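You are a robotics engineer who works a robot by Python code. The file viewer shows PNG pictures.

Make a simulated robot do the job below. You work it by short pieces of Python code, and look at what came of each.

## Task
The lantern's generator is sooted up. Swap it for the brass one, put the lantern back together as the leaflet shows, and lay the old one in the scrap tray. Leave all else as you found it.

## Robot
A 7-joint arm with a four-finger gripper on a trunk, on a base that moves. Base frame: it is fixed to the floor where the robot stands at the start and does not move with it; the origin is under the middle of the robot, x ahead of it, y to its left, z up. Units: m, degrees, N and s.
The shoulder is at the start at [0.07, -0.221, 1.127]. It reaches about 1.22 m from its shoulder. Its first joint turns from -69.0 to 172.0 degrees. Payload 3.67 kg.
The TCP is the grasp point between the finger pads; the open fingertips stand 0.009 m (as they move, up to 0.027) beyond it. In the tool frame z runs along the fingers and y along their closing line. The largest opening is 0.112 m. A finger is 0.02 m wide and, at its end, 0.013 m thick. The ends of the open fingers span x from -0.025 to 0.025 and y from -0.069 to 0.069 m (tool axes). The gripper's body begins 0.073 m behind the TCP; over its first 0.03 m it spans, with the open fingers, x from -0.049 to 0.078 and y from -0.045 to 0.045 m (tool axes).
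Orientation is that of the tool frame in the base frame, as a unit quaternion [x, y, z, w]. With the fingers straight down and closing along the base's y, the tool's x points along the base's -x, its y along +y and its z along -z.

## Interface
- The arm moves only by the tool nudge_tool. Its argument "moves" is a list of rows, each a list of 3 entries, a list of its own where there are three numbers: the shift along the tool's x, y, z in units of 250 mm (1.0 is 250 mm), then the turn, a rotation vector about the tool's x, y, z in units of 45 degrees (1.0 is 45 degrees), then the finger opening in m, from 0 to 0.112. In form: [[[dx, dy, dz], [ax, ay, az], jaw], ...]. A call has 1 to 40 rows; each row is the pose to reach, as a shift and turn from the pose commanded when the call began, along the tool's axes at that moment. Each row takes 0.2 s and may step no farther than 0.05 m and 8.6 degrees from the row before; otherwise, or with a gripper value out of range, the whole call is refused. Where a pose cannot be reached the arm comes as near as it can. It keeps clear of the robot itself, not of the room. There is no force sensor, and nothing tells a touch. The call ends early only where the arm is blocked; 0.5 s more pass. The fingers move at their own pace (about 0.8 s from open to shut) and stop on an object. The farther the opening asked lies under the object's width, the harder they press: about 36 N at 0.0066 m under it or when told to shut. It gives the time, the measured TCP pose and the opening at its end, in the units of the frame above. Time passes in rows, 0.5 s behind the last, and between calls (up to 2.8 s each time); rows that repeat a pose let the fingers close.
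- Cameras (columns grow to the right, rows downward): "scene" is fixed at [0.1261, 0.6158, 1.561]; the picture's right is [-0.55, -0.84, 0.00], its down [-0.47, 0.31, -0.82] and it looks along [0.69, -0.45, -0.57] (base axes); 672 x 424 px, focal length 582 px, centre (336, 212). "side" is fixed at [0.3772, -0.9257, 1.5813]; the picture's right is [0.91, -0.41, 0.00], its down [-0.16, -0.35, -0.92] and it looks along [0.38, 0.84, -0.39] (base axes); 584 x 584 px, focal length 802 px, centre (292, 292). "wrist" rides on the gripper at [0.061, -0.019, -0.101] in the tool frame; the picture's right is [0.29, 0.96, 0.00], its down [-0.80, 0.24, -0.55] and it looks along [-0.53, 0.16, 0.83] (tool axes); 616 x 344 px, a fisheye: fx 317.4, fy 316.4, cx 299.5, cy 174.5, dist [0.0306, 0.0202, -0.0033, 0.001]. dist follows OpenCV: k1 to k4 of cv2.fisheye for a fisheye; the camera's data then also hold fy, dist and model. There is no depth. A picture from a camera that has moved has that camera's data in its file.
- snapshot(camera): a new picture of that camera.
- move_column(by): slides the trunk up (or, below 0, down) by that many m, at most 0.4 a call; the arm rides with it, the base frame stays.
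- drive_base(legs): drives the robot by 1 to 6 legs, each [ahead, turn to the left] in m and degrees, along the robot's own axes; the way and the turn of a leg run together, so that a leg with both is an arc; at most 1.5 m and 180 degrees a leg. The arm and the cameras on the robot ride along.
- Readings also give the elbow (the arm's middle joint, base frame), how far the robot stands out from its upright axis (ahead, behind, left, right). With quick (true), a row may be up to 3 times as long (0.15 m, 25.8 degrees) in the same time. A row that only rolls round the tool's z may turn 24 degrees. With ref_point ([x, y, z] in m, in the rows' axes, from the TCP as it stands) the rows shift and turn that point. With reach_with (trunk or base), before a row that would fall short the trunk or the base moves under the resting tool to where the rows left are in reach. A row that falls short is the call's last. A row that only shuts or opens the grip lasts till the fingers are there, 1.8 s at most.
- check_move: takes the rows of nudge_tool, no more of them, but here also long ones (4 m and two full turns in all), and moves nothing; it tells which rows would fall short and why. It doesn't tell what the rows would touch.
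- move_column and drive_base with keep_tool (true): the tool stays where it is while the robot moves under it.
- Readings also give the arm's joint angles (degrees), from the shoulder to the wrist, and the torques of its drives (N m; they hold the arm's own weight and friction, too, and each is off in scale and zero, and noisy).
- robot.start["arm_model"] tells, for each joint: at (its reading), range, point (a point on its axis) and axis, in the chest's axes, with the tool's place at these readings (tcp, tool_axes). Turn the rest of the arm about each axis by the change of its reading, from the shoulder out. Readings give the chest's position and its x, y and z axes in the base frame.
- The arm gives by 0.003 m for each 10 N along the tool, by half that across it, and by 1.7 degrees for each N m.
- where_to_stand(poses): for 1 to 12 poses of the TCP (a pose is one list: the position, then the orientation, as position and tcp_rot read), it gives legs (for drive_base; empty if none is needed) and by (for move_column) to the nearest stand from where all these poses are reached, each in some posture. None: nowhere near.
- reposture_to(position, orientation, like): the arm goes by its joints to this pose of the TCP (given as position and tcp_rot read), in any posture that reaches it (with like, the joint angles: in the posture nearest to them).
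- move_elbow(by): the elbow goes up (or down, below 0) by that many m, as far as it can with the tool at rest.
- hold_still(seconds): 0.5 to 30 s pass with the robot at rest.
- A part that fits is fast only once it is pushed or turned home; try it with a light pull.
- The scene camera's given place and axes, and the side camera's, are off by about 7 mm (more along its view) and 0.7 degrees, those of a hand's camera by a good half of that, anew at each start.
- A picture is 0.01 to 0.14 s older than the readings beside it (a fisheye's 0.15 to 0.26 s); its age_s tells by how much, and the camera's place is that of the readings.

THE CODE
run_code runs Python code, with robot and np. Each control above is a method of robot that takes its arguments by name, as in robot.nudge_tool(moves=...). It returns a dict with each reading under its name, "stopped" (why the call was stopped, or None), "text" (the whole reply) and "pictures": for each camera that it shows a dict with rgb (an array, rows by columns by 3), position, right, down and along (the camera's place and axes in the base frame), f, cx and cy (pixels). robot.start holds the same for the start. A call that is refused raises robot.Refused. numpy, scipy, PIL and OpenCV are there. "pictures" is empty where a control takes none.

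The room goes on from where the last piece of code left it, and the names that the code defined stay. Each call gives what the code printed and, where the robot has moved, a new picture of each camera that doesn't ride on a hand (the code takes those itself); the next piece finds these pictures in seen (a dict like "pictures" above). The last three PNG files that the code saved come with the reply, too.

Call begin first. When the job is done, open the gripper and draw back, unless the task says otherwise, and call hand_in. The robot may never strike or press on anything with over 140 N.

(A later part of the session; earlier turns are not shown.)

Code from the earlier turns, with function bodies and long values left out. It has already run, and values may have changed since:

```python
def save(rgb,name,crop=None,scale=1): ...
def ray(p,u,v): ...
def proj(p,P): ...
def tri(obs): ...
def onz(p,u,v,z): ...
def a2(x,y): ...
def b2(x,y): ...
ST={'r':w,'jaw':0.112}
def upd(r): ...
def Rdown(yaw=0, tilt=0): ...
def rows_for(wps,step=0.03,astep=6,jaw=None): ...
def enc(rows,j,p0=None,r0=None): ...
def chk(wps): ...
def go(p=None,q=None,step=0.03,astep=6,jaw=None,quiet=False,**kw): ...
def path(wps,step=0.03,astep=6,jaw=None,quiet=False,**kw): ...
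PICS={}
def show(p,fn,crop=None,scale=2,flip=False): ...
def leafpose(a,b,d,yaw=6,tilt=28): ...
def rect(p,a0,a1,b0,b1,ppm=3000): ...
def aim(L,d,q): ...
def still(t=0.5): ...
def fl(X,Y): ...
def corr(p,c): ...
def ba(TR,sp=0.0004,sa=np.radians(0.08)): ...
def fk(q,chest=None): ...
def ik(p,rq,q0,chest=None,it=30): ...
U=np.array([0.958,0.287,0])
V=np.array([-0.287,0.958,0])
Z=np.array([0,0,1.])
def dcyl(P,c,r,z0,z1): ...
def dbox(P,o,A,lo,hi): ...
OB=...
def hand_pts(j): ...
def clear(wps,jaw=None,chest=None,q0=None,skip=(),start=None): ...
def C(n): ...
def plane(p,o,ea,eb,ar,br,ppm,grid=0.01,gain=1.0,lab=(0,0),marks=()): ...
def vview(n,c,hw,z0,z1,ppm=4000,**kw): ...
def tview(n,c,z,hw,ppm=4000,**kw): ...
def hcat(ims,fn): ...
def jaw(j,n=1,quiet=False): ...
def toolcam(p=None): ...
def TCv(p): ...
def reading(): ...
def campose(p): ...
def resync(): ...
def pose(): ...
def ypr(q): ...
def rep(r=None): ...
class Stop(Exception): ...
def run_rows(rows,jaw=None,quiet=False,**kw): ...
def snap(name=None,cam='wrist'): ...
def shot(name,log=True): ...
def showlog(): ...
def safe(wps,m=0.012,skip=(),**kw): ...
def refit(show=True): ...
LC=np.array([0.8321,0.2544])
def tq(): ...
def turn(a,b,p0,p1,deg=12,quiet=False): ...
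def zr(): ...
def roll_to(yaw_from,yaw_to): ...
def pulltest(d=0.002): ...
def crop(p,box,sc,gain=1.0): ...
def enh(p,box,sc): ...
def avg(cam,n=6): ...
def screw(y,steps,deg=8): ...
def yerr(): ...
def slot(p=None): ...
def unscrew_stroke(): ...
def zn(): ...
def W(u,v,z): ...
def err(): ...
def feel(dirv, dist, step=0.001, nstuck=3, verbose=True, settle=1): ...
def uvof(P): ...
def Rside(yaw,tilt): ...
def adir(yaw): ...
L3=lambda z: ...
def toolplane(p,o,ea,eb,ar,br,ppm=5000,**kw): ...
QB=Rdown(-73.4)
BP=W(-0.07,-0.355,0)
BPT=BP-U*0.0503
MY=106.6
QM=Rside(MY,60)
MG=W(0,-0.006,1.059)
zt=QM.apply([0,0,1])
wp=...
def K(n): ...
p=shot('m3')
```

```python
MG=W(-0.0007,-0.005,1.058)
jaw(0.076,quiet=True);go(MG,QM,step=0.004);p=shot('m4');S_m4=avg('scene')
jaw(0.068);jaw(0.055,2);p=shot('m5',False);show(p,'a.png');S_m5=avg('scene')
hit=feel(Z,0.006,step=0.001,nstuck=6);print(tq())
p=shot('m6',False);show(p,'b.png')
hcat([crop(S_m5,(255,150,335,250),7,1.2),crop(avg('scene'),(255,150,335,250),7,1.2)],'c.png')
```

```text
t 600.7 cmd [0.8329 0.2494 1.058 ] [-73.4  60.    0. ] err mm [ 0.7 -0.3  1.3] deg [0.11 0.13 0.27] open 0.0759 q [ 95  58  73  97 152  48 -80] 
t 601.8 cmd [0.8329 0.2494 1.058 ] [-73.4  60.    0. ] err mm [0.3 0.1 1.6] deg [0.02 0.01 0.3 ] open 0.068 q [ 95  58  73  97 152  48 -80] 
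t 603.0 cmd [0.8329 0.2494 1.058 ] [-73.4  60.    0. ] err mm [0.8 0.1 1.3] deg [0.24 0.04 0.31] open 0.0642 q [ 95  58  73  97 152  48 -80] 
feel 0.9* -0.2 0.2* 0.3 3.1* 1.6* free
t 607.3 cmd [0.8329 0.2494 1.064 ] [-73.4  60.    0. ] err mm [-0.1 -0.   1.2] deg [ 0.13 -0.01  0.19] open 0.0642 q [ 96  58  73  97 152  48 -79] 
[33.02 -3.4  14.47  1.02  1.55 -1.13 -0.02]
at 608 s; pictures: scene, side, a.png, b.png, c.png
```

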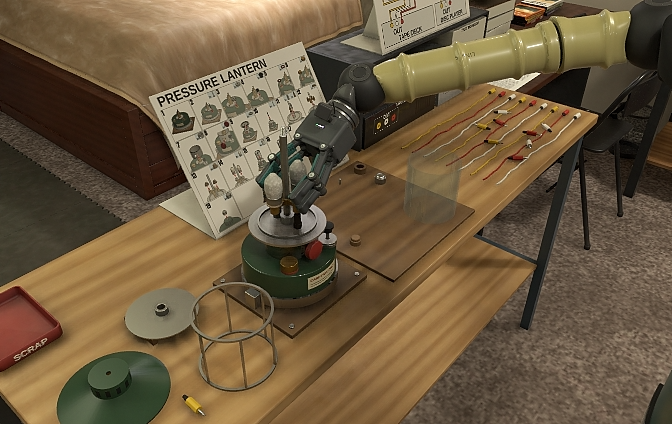

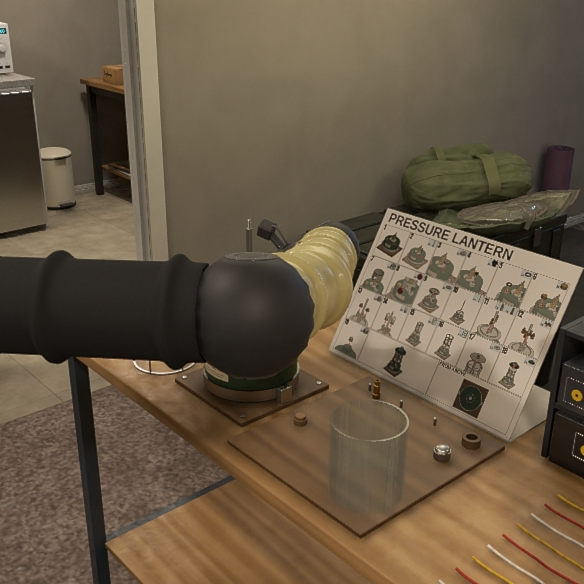

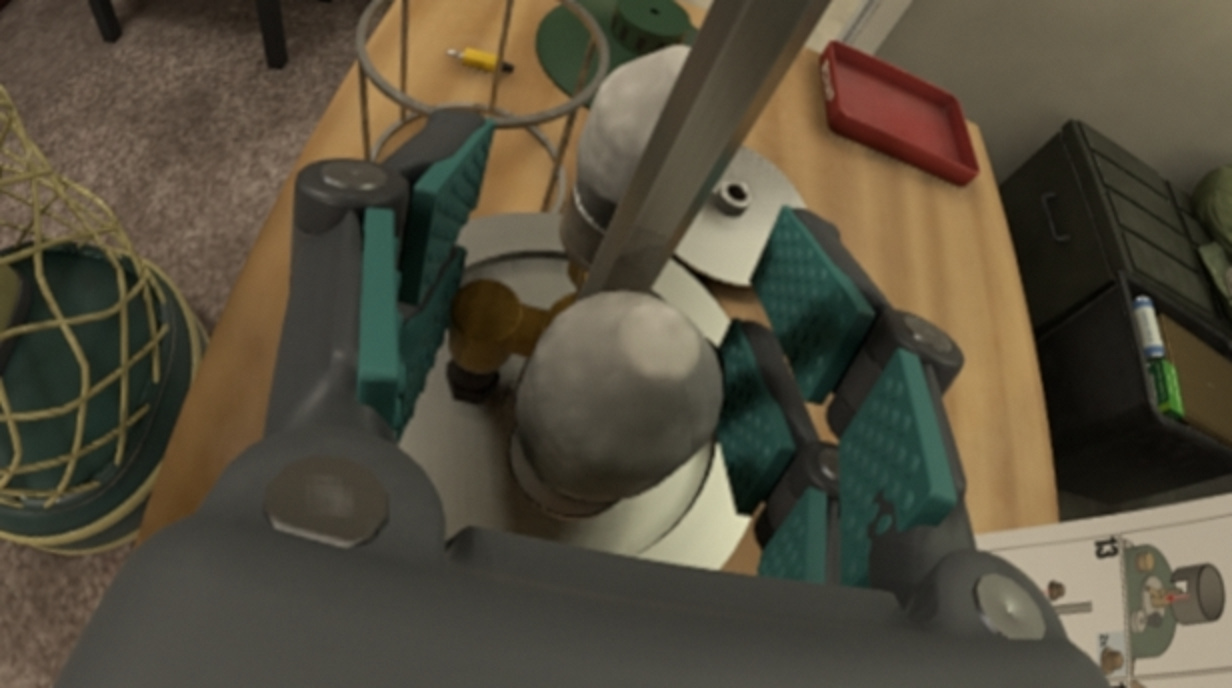

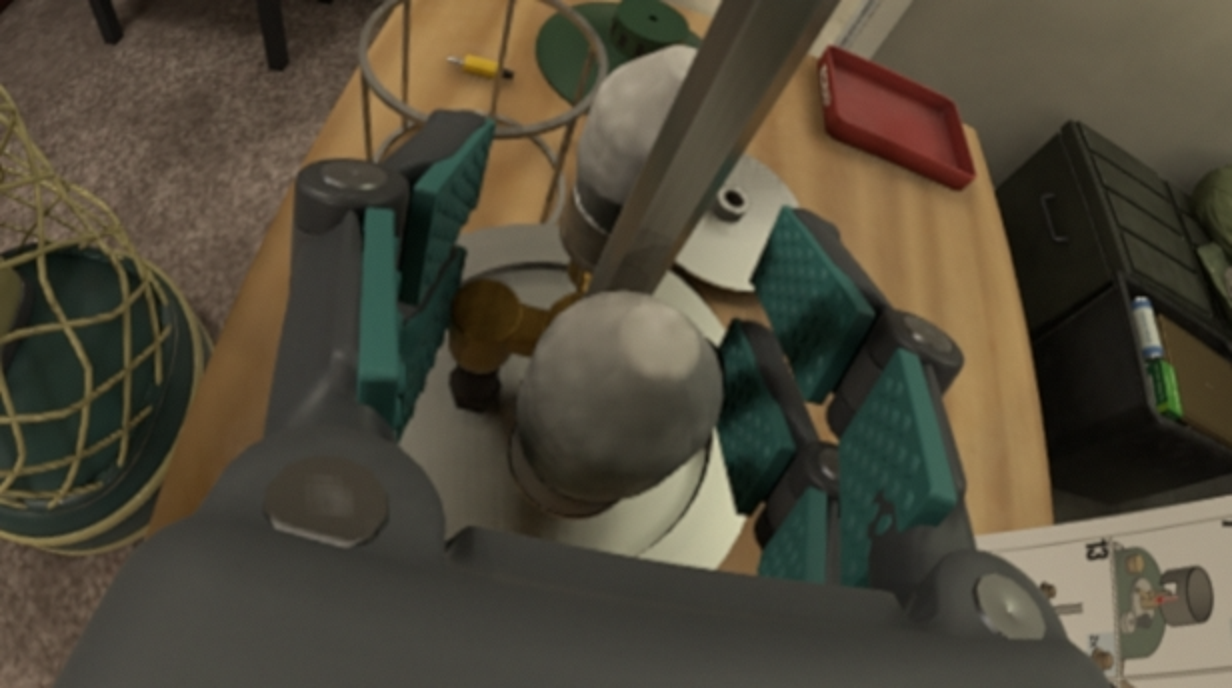

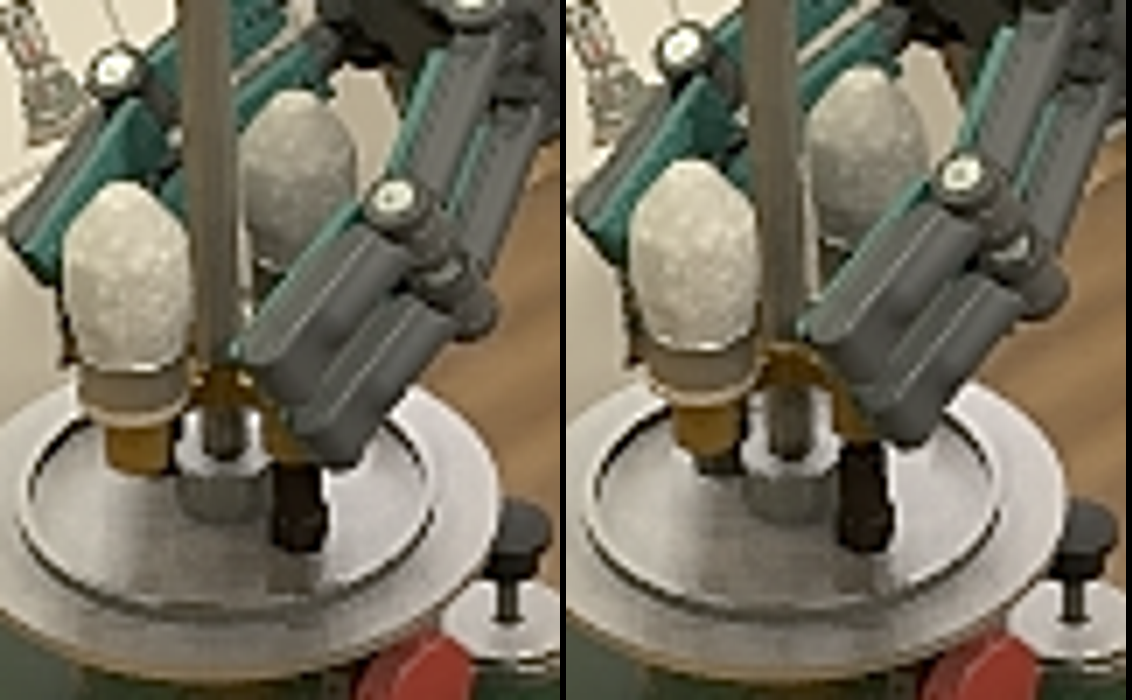

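```python
SREF={}
for dz in [9,12,16,25]:
    go(MG+Z*dz*1e-3,QM,step=0.002);shot('mu%d'%dz,False);SREF[dz]=avg('scene')
hcat([crop(SREF[dz],(262,165,322,240),6,1.3) for dz in[9,12,16,25]],'c.png')
show(PICS['mu16'],'a.png')
```

```text
t 608.6 cmd [0.8329 0.2494 1.067 ] [-73.4  60.    0. ] err mm [0.  0.2 2. ] deg [ 0.13 -0.01  0.19] open 0.0642 q [ 96  58  73  97 152  48 -79] 
t 609.9 cmd [0.8329 0.2494 1.07  ] [-73.4  60.    0. ] err mm [-0.2 -0.1  2. ] deg [ 0.13 -0.01  0.19] open 0.0642 q [ 96  58  73  97 152  48 -79] 
t 611.5 cmd [0.8329 0.2494 1.074 ] [-73.4  60.    0. ] err mm [0.4 1.4 0.2] deg [ 0.13 -0.01  0.19] open 0.0642 q [ 96  58  73  97 152  48 -79] 
t 613.2 cmd [0.8329 0.2494 1.083 ] [-73.4  60.    0. ] err mm [-0.9 -0.2  1.3] deg [ 0.14 -0.06 -0.03] open 0.0642 q [ 97  58  73  98 152  48 -78]
at 614 s; pictures: scene, side, c.png, a.png
```

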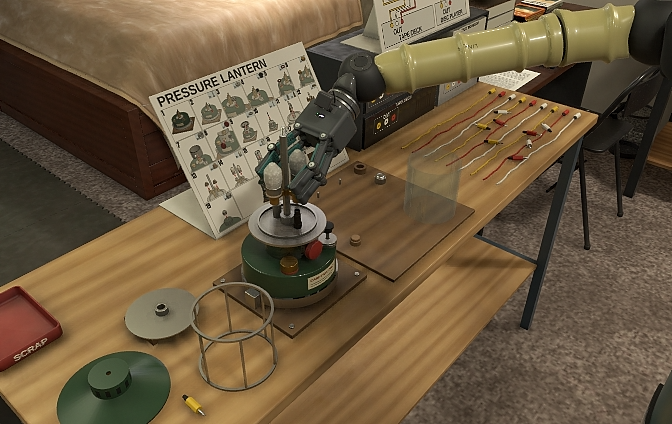

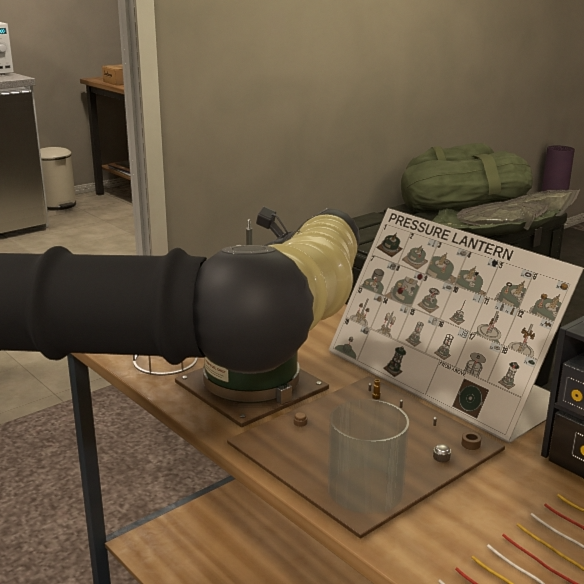

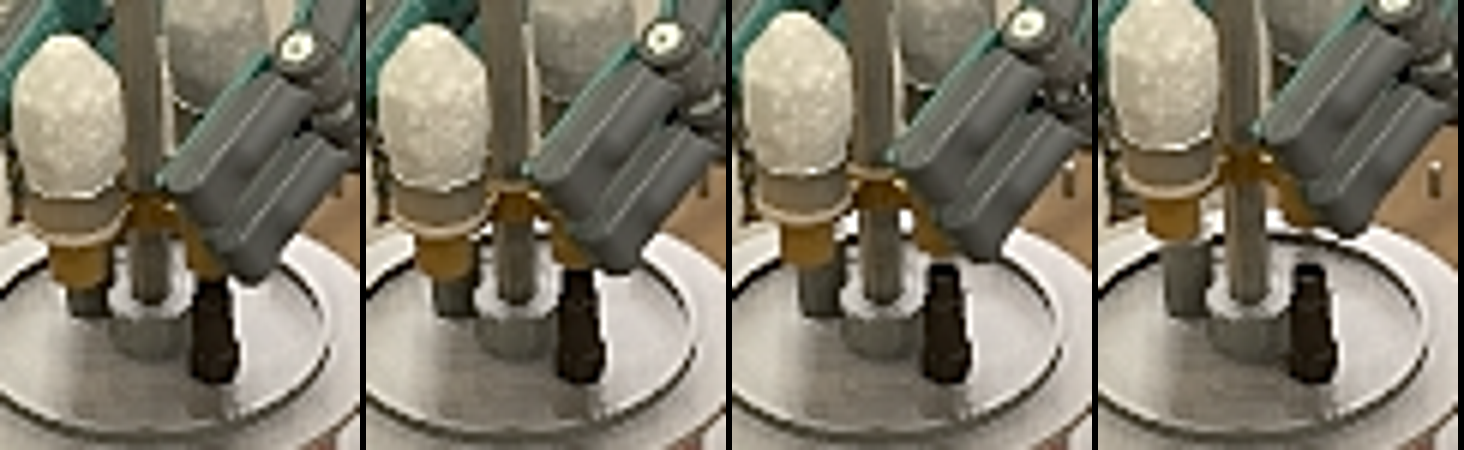

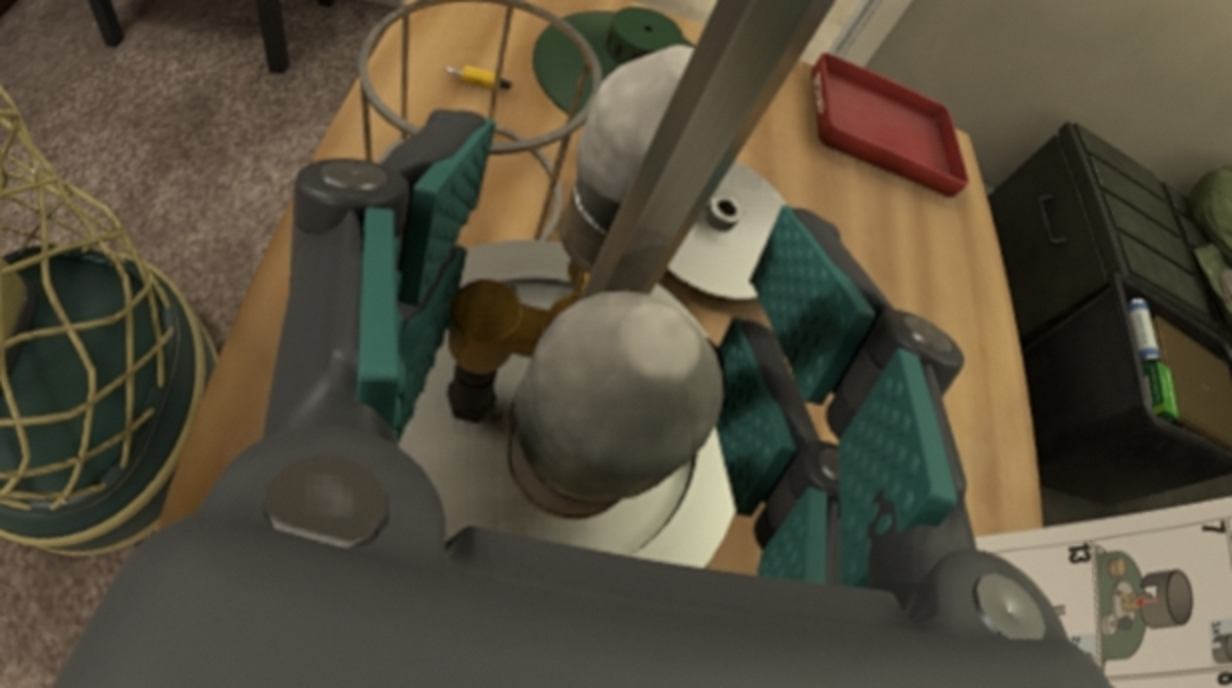

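```python
for dz in [40,60,80,100,118,133,150,175]:
    go(MG+Z*dz*1e-3,QM,step=0.004)
    if dz>=118: shot('mu%d'%dz,False);SREF[dz]=avg('scene')
    if abs(err()[2])>0.004: break
hcat([crop(PICS['mu%d'%dz],(200,0,400,280),2,1.3) for dz in[118,133,150,175]],'a.png')
hcat([crop(SREF[dz],(250,60,330,180),4.5,1.3) for dz in[118,133,150,175]],'c.png')
```

```text
t 614.8 cmd [0.8329 0.2494 1.098 ] [-73.4  60.    0. ] err mm [-1.2  0.2  1.6] deg [ 0.13 -0.01  0.19] open 0.0642 q [ 98  58  73  98 152  49 -77] 
t 616.5 cmd [0.8329 0.2494 1.118 ] [-73.4  60.    0. ] err mm [-0.5 -0.5 -0.3] deg [ 0.13 -0.01  0.19] open 0.0642 q [ 99  58  76  98 151  50 -74] 
t 617.9 cmd [0.8329 0.2494 1.138 ] [-73.4  60.    0. ] err mm [-1.1  0.5  2.5] deg [ 0.13 -0.01  0.19] open 0.0642 q [100  58  76  98 150  51 -72] 
t 619.5 cmd [0.8329 0.2494 1.158 ] [-73.4  60.    0. ] err mm [-0.3  0.9  1.5] deg [ 0.13 -0.01  0.19] open 0.0642 q [102  58  76  98 151  52 -71] 
t 620.9 cmd [0.8329 0.2494 1.176 ] [-73.4  60.    0. ] err mm [-1.4  0.6  1.9] deg [ 0.13 -0.01  0.19] open 0.0642 q [103  58  77  98 151  53 -70] 
t 622.6 cmd [0.8329 0.2494 1.191 ] [-73.4  60.    0. ] err mm [-1.2 -0.9  1.9] deg [ 0.13 -0.01  0.19] open 0.0642 q [104  58  77  98 151  54 -68] 
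t 624.4 cmd [0.8329 0.2494 1.208 ] [-73.4  60.    0. ] err mm [-0.7  1.4  2.2] deg [ 0.13 -0.01  0.19] open 0.0642 q [105  58  77  97 151  55 -67] 
t 626.8 cmd [0.8329 0.2494 1.233 ] [-73.4  60.    0. ] err mm [-1.9 -0.6  1.6] deg [ 0.13 -0.01  0.19] open 0.0642 q [107  58  78  97 151  56 -66]
at 627 s; pictures: scene, side, a.png, c.png
```

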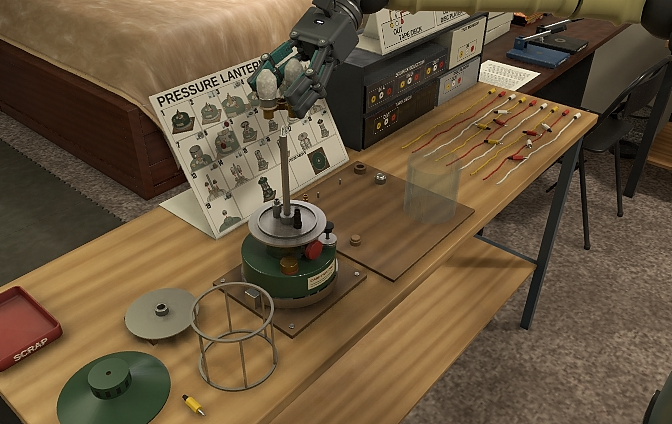

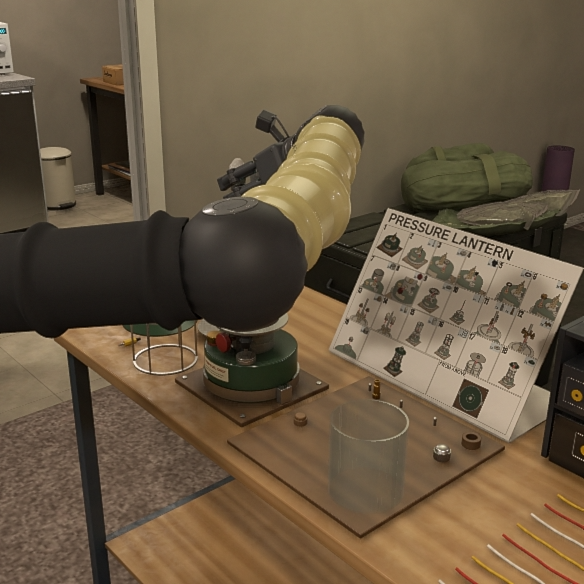

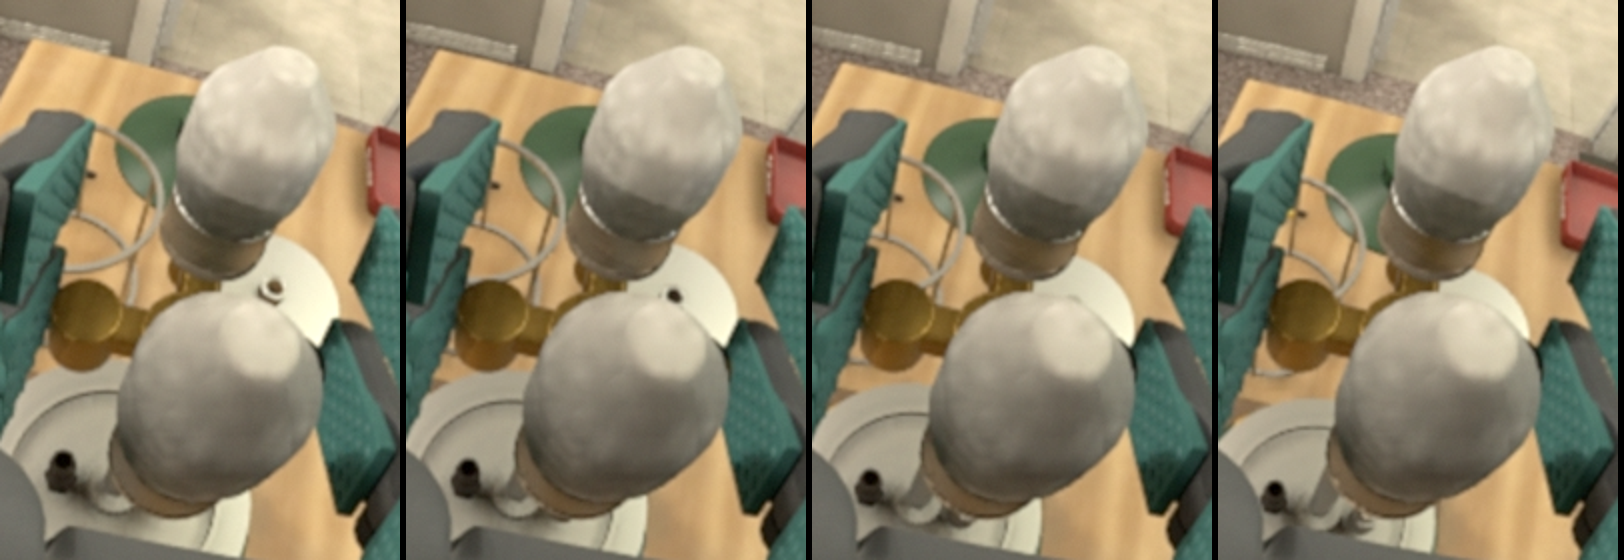

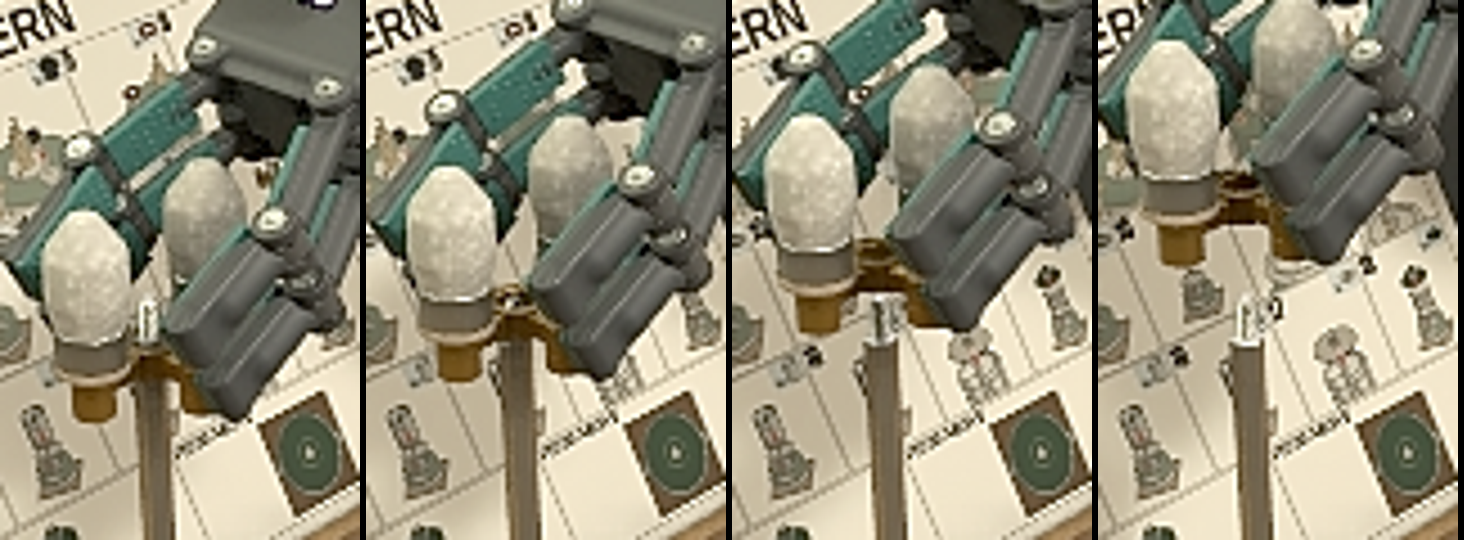

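```python
OB['globe']=lambda P:np.minimum(dcyl(P,LC,0.069,0.9,1.003),dcyl(P,LC,0.032,1.0,1.035))
QM2=Rside(16.6,60);MP=W(-0.09,-0.215,0);MPT=MP-U*0.005
wp=[(MG+Z*0.185,QM),(W(-0.03,-0.1,1.243),Rside(80,60)),(W(-0.09,-0.2,1.2),Rside(45,60)),(MPT+Z*1.1,QM2),(MPT+Z*0.95,QM2)]
clear(wp);chk(wp);clear(wp+[(MPT+Z*0.9025,QM2)])
```

```text
clear {'hand:top': 0.041, 'hand:globeT': 0.038} ikerr 0.0 q [106.  77.  45. 132.   3.  53.  99.] elbow [ 0.48 -0.45  1.26]
every row is in reach
clear {'hand:top': 0.041, 'hand:table': 0.006, 'hand:globeT': 0.038} ikerr 0.0 q [100.  75.  45. 129.  -4.  53. 105.] elbow [ 0.5  -0.43  1.26]
at 627 s; pictures: scene, side
```

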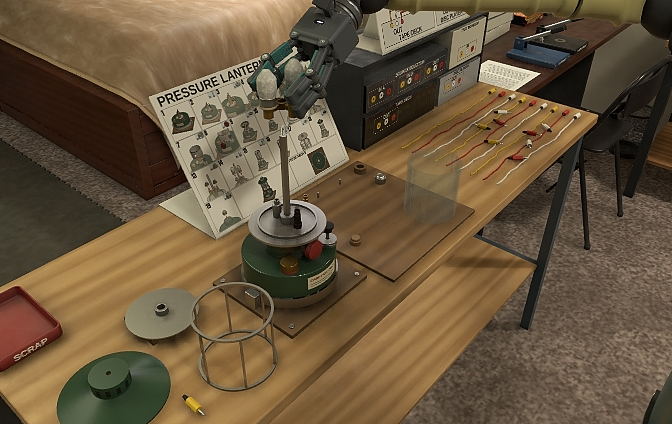

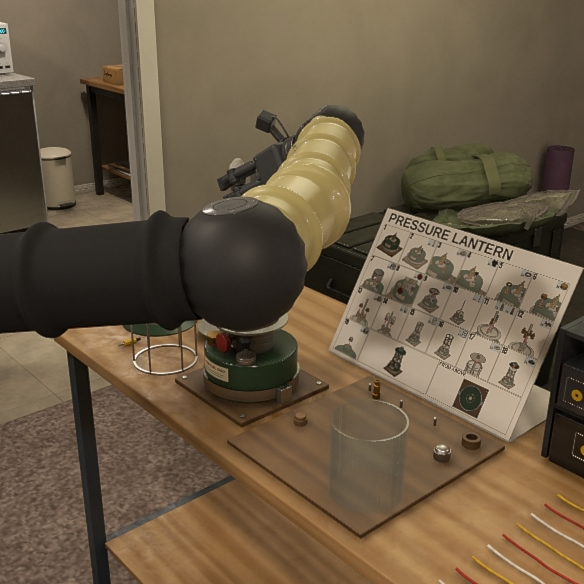

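```python
MPATH=wp
path(wp,step=0.015,astep=3.5)
go(MPT+Z*0.92,QM2,step=0.008);go(MPT+Z*0.909,QM2,step=0.004);p=shot('mp0')
hit=feel(-Z,0.014,nstuck=2);print(tq())
p=shot('mp1',False);show(p,'a.png')
hcat([crop(avg('scene'),(330,190,450,300),6,1.3),crop(avg('side'),(220,370,340,480),6,1.3)],'c.png')
```

```text
t 635.4 cmd [0.8028 0.0212 0.95  ] [-163.4   60.     0. ] err mm [ 0.9 -1.   1.1] deg [ 0.23 -0.15  0.51] open 0.0642 q [105  78  46 131   3  53  98] 
t 636.6 cmd [0.8028 0.0212 0.92  ] [-163.4   60.     0. ] err mm [0.9 0.  0.1] deg [ 0.12 -0.06  0.46] open 0.0642 q [102  76  46 130  -2  53 103] 
t 637.5 cmd [0.8028 0.0212 0.909 ] [-163.4   60.     0. ] err mm [1.5 1.3 2. ] deg [ 0.12 -0.06  0.46] open 0.0642 q [101  75  45 129  -3  53 104] 
feel 1.5* 2.5* -0.8* 0.9* 0.9* 0.7* 1.9* 0.4 -0.1* 0.0 0.0 STUCK
t 644.1 cmd [0.8028 0.0212 0.898 ] [-163.4   60.     0. ] err mm [-0.2  0.3  5.3] deg [-0.05 -0.19  0.09] open 0.0642 q [100  75  45 129  -5  54 105] 
[15.68 -6.75  6.06  8.52  0.61 -1.32  0.01]
at 645 s; pictures: scene, side, a.png, c.png
```

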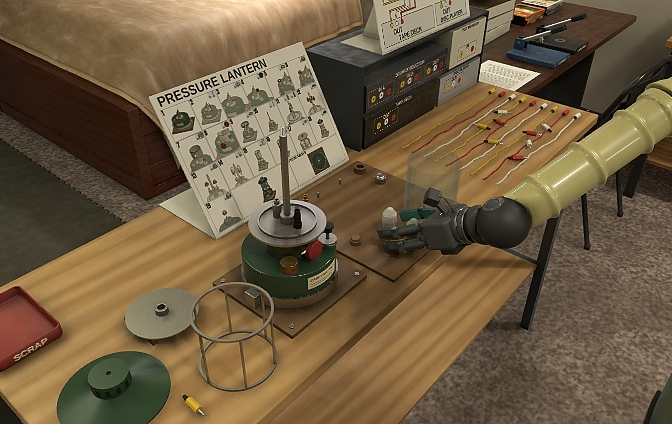

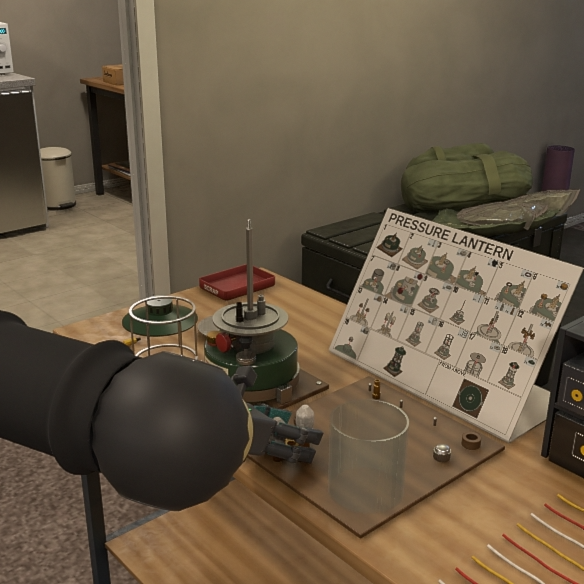

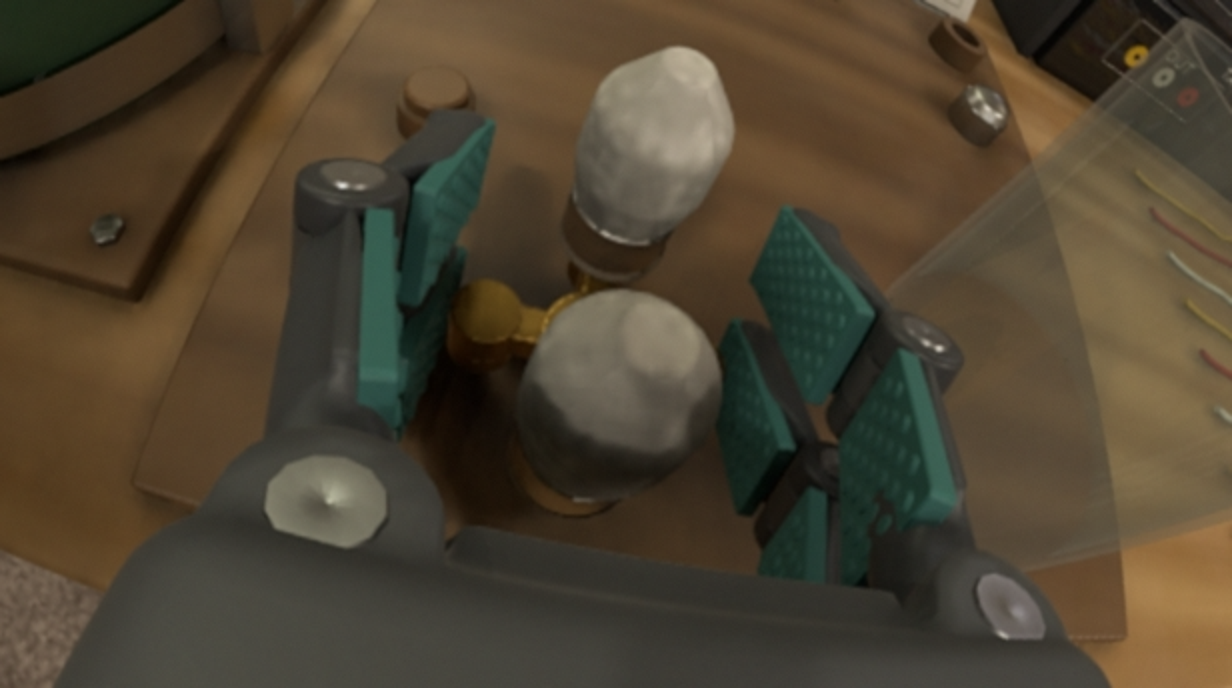

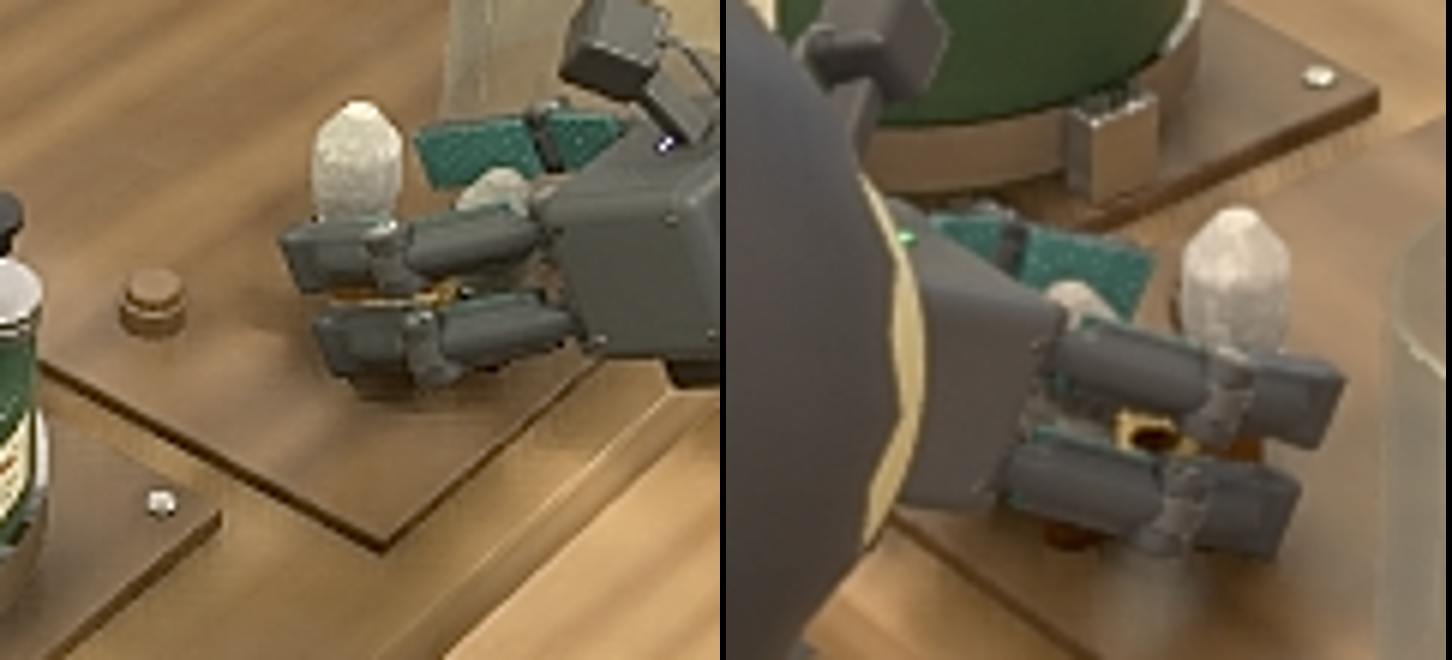

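```python
go(MPT+Z*0.9012,QM2,quiet=True);shot('mp2',False);jaw(0.067,quiet=True);jaw(0.08,quiet=True)
MAG=(MPT+Z*0.9015,QM2);shot('mp3',False)
zt2=QM2.apply([0,0,1])
go(MPT+Z*0.9015-zt2*0.03,QM2,step=0.006);go(MPT+Z*0.91-zt2*0.10,QM2,step=0.012);p=shot('mp4');show(p,'a.png')
OB['maniT']=lambda P:np.minimum(dcyl(P,MP+U*0.028,0.015,0.86,0.942),np.minimum(dcyl(P,MP-U*0.028,0.015,0.86,0.942),dcyl(P,MP,0.033,0.86,0.886)))
G0=W(-0.0245,0,0)
wp=[(W(-0.17,-0.2,1.08),Rside(16.6,30)),(W(-0.15,-0.15,1.13),Rdown(-120)),(W(-0.14,-0.1,1.13),Rdown(-40)),(W(-0.13,-0.05,1.1),Rdown(16.6,15)),aim(G0+Z*1.012,0.165,Rdown(8,45))]
safe(wp);jaw(0.06,quiet=True);shot('o0')
safe([aim(G0+Z*1.012,0.175,Rdown(48,45))]);shot('o1')
hcat([vview(K(n),G0,0.035,0.985,1.05,11000,gain=1.5,grid=0.005) for n in['o0','o1']],'b.png')
```

```text
t 649.0 cmd [0.7779 0.0137 0.9165] [-163.4   60.     0. ] err mm [-0.6  1.   1.4] deg [ 0.16 -0.16 -0.05] open 0.0797 q [101  78  45 132  -4  54 103] 
t 650.9 cmd [ 0.7198 -0.0036  0.96  ] [-163.4   60.     0. ] err mm [1.5 0.1 1.3] deg [ 0.16 -0.16 -0.05] open 0.0797 q [105  87  44 141   0  56  94] 
clear {'hand:fount': 0.048, 'hand:globe': 0.001} ikerr 0.0001 q [107.  47.  60. 129.  42.  77. -74.] elbow [ 0.65 -0.24  1.35]
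Traceback (most recent call last):
  File "code68", line 9, in <module>
    safe(wp);jaw(0.06,quiet=True);shot('o0')
    ~~~~^^^^
  File "code18", line 41, in safe
    if c<m: raise Stop('too near')
            ^^^^^^^^^^^^^^^^^^^^^^
Stop: too near
at 651 s; pictures: scene, side, a.png
```

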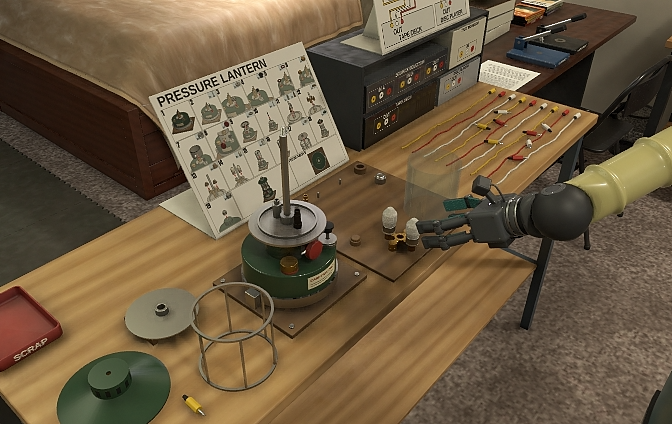

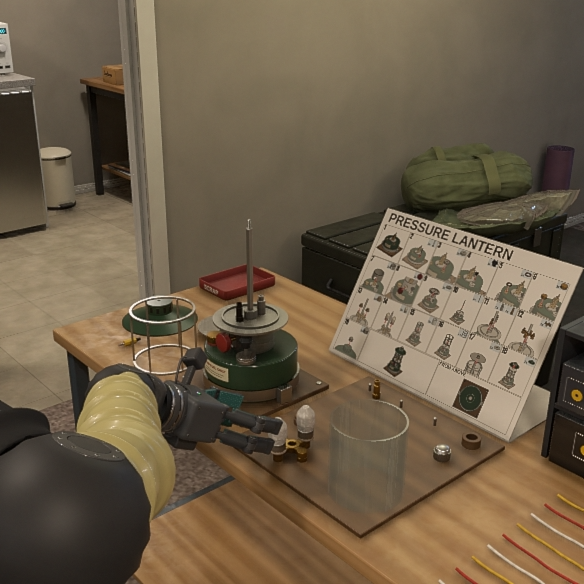

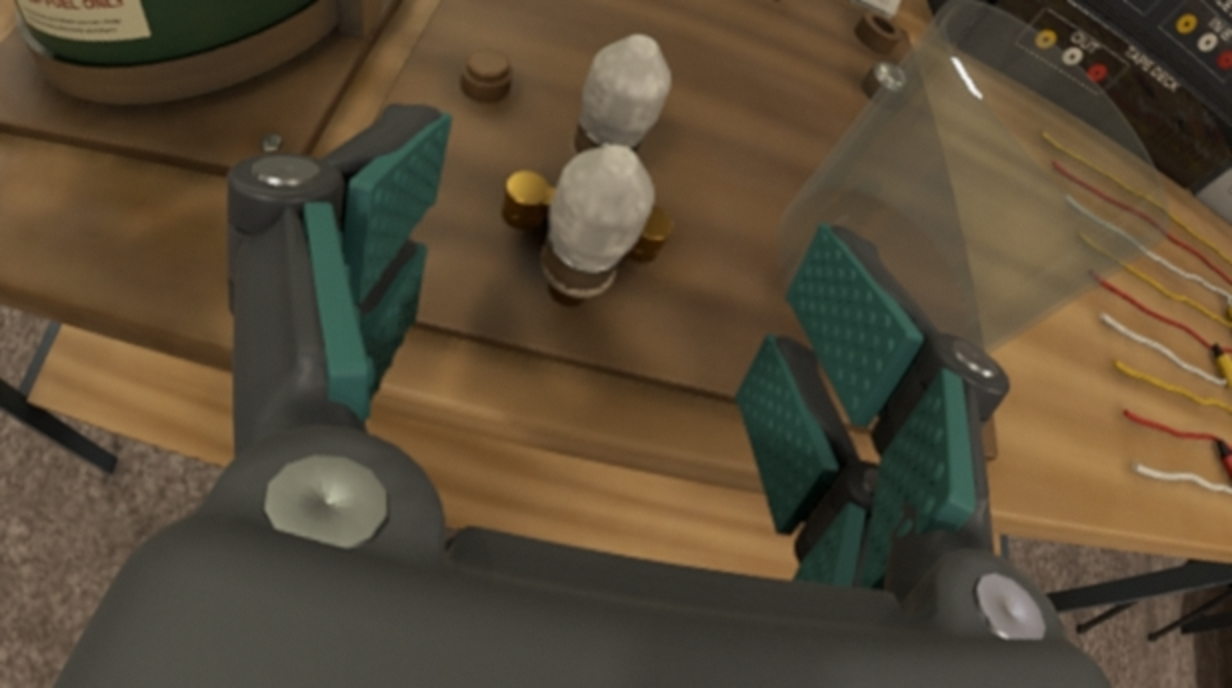

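```python
wp=[(W(-0.17,-0.2,1.08),Rside(16.6,30)),(W(-0.15,-0.15,1.13),Rdown(-120)),(W(-0.14,-0.1,1.13),Rdown(-40)),(W(-0.13,-0.05,1.1),Rdown(16.6,15)),aim(G0+Z*1.033,0.17,Rdown(8,45))]
safe(wp);shot('o0')
safe([aim(G0+Z*1.033,0.17,Rdown(48,45))]);shot('o1')
hcat([vview(K(n),G0,0.035,0.985,1.05,11000,gain=1.5,grid=0.005) for n in['o0','o1']],'b.png')
```

```text
clear {'hand:globe': 0.018} ikerr 0.0001 q [109.  48.  61. 130.  44.  77. -75.] elbow [ 0.64 -0.24  1.36]
t 661.7 cmd [0.7611 0.2324 1.0438] [  8. -45.   0.] err mm [ 1.  -0.7  0.4] deg [-0.07 -0.16  0.28] open 0.0797 q [109  48  62 130  44  78 -76] 
clear {'hand:globe': 0.018} ikerr 0.0 q [ 115.   62.   53.  127.   52.   38. -123.] elbow [ 0.57 -0.36  1.35]
t 664.2 cmd [0.7818 0.2054 1.0438] [ 48. -45.   0.] err mm [ 0.8  0.3 -0.2] deg [ 0.01 -0.32  0.09] open 0.0797 q [ 115   62   54  127   52   38 -123] 
 right [ 0.2975 -0.9547] az 17.3 D 0.1671 camz 1.0757
 right [ 0.8416 -0.5401] az 57.3 D 0.1671 camz 1.0757
at 665 s; pictures: scene, side, b.png
```

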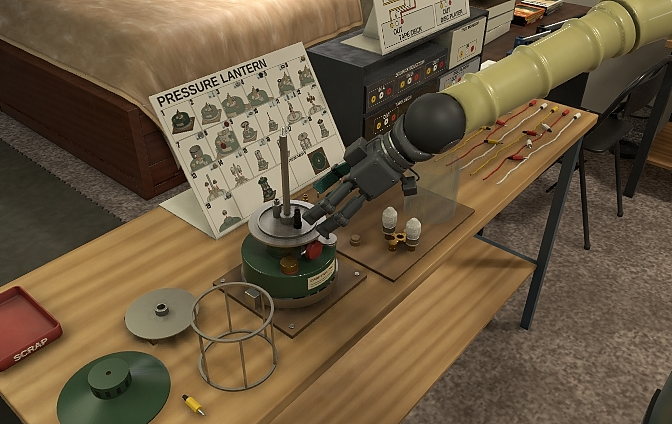

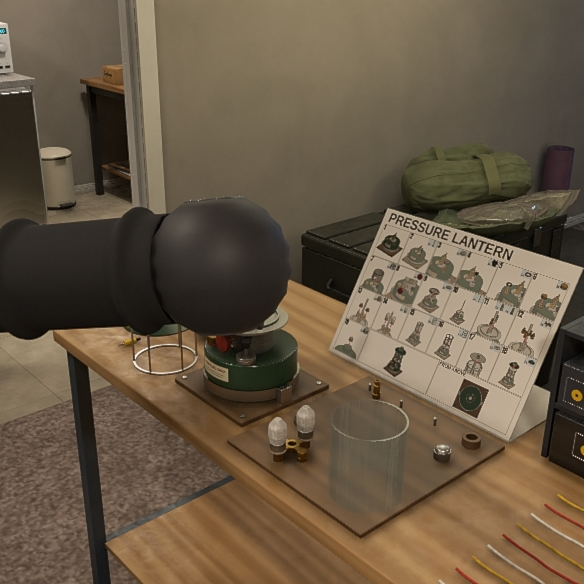

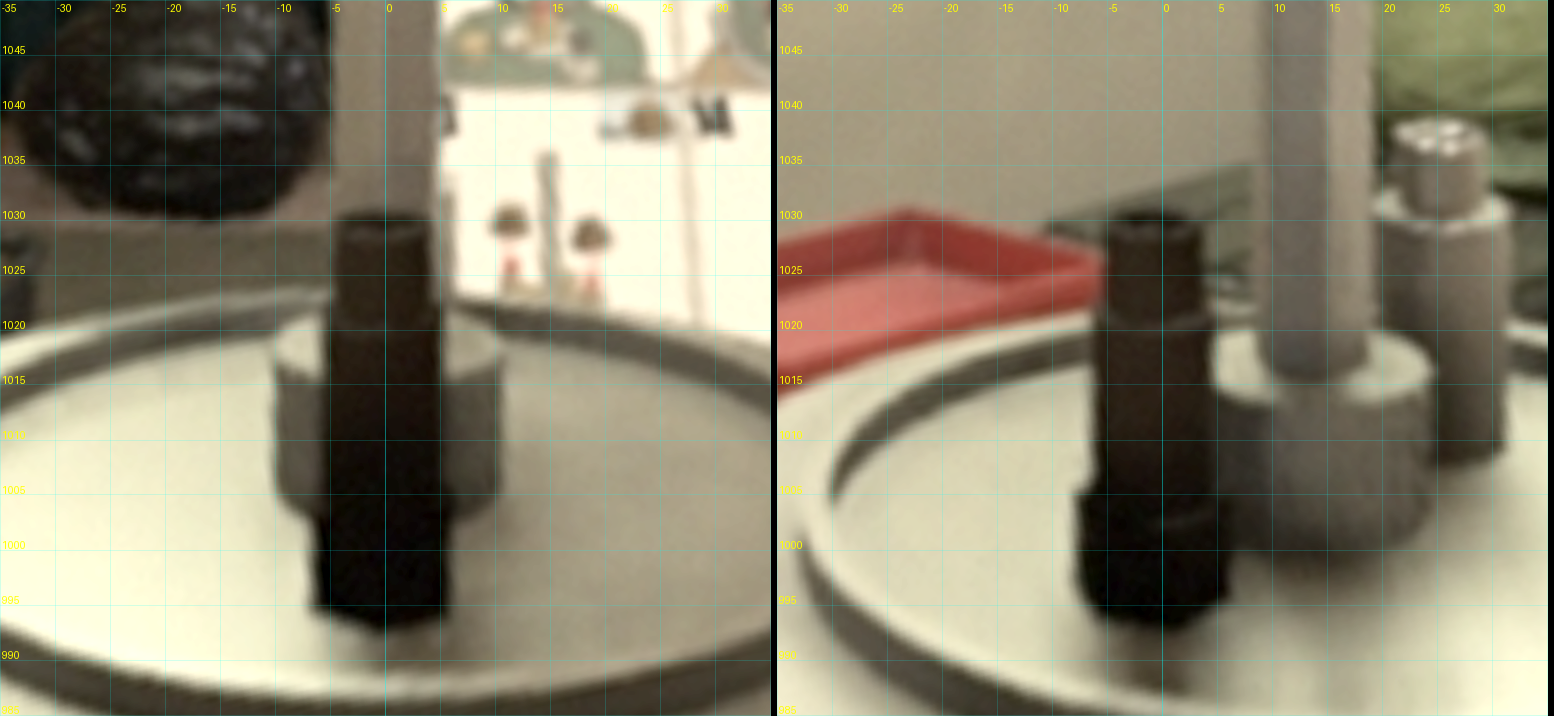

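```python
QN=Rdown(16.6,14);NG=W(-0.0455,0.0003,1.0325)
wp=[(W(-0.09,-0.03,1.07),Rdown(30,28)),(W(-0.08,0,1.06),QN)]
safe(wp,m=0.008);jaw(0.024,quiet=True)
go(W(-0.056,0.0003,1.048),QN,step=0.006);p=shot('o2')
go(NG+Z*0.012,QN,step=0.004);p=shot('o3');show(p,'a.png',flip=True)
hcat([plane(K('o3'),L3(1.0297),-V,U,(-0.025,0.025),(-0.05,0.01),11000,gain=1.6,grid=0.005)],'b.png')
hcat([crop(avg('scene'),(245,90,365,260),5,1.3),crop(avg('side'),(175,180,295,350),5,1.3)],'c.png')
```

```text
clear {'hand:globe': 0.026, 'hand:top': 0.05} ikerr 0.0 q [ 119.   45.   56.  118.   89.   66. -107.] elbow [ 0.63 -0.23  1.43]
t 667.0 cmd [0.7555 0.2314 1.06  ] [ 16.6 -14.    0. ] err mm [-0.1  0.3 -0.3] deg [-0.39 -0.22  0.03] open 0.0797 q [ 120   45   56  118   89   66 -107] 
t 669.4 cmd [0.7784 0.2386 1.048 ] [ 16.6 -14.    0. ] err mm [-0.4  1.3  0.3] deg [-0.17 -0.07 -0.05] open 0.0241 q [ 119   44   56  115   89   64 -109] 
t 671.0 cmd [0.7884 0.2416 1.0445] [ 16.6 -14.    0. ] err mm [ 0.1 -0.6 -0.2] deg [-0.17 -0.07 -0.05] open 0.0241 q [ 118   43   55  114   89   64 -110]
at 671 s; pictures: scene, side, a.png, b.png, c.png
```

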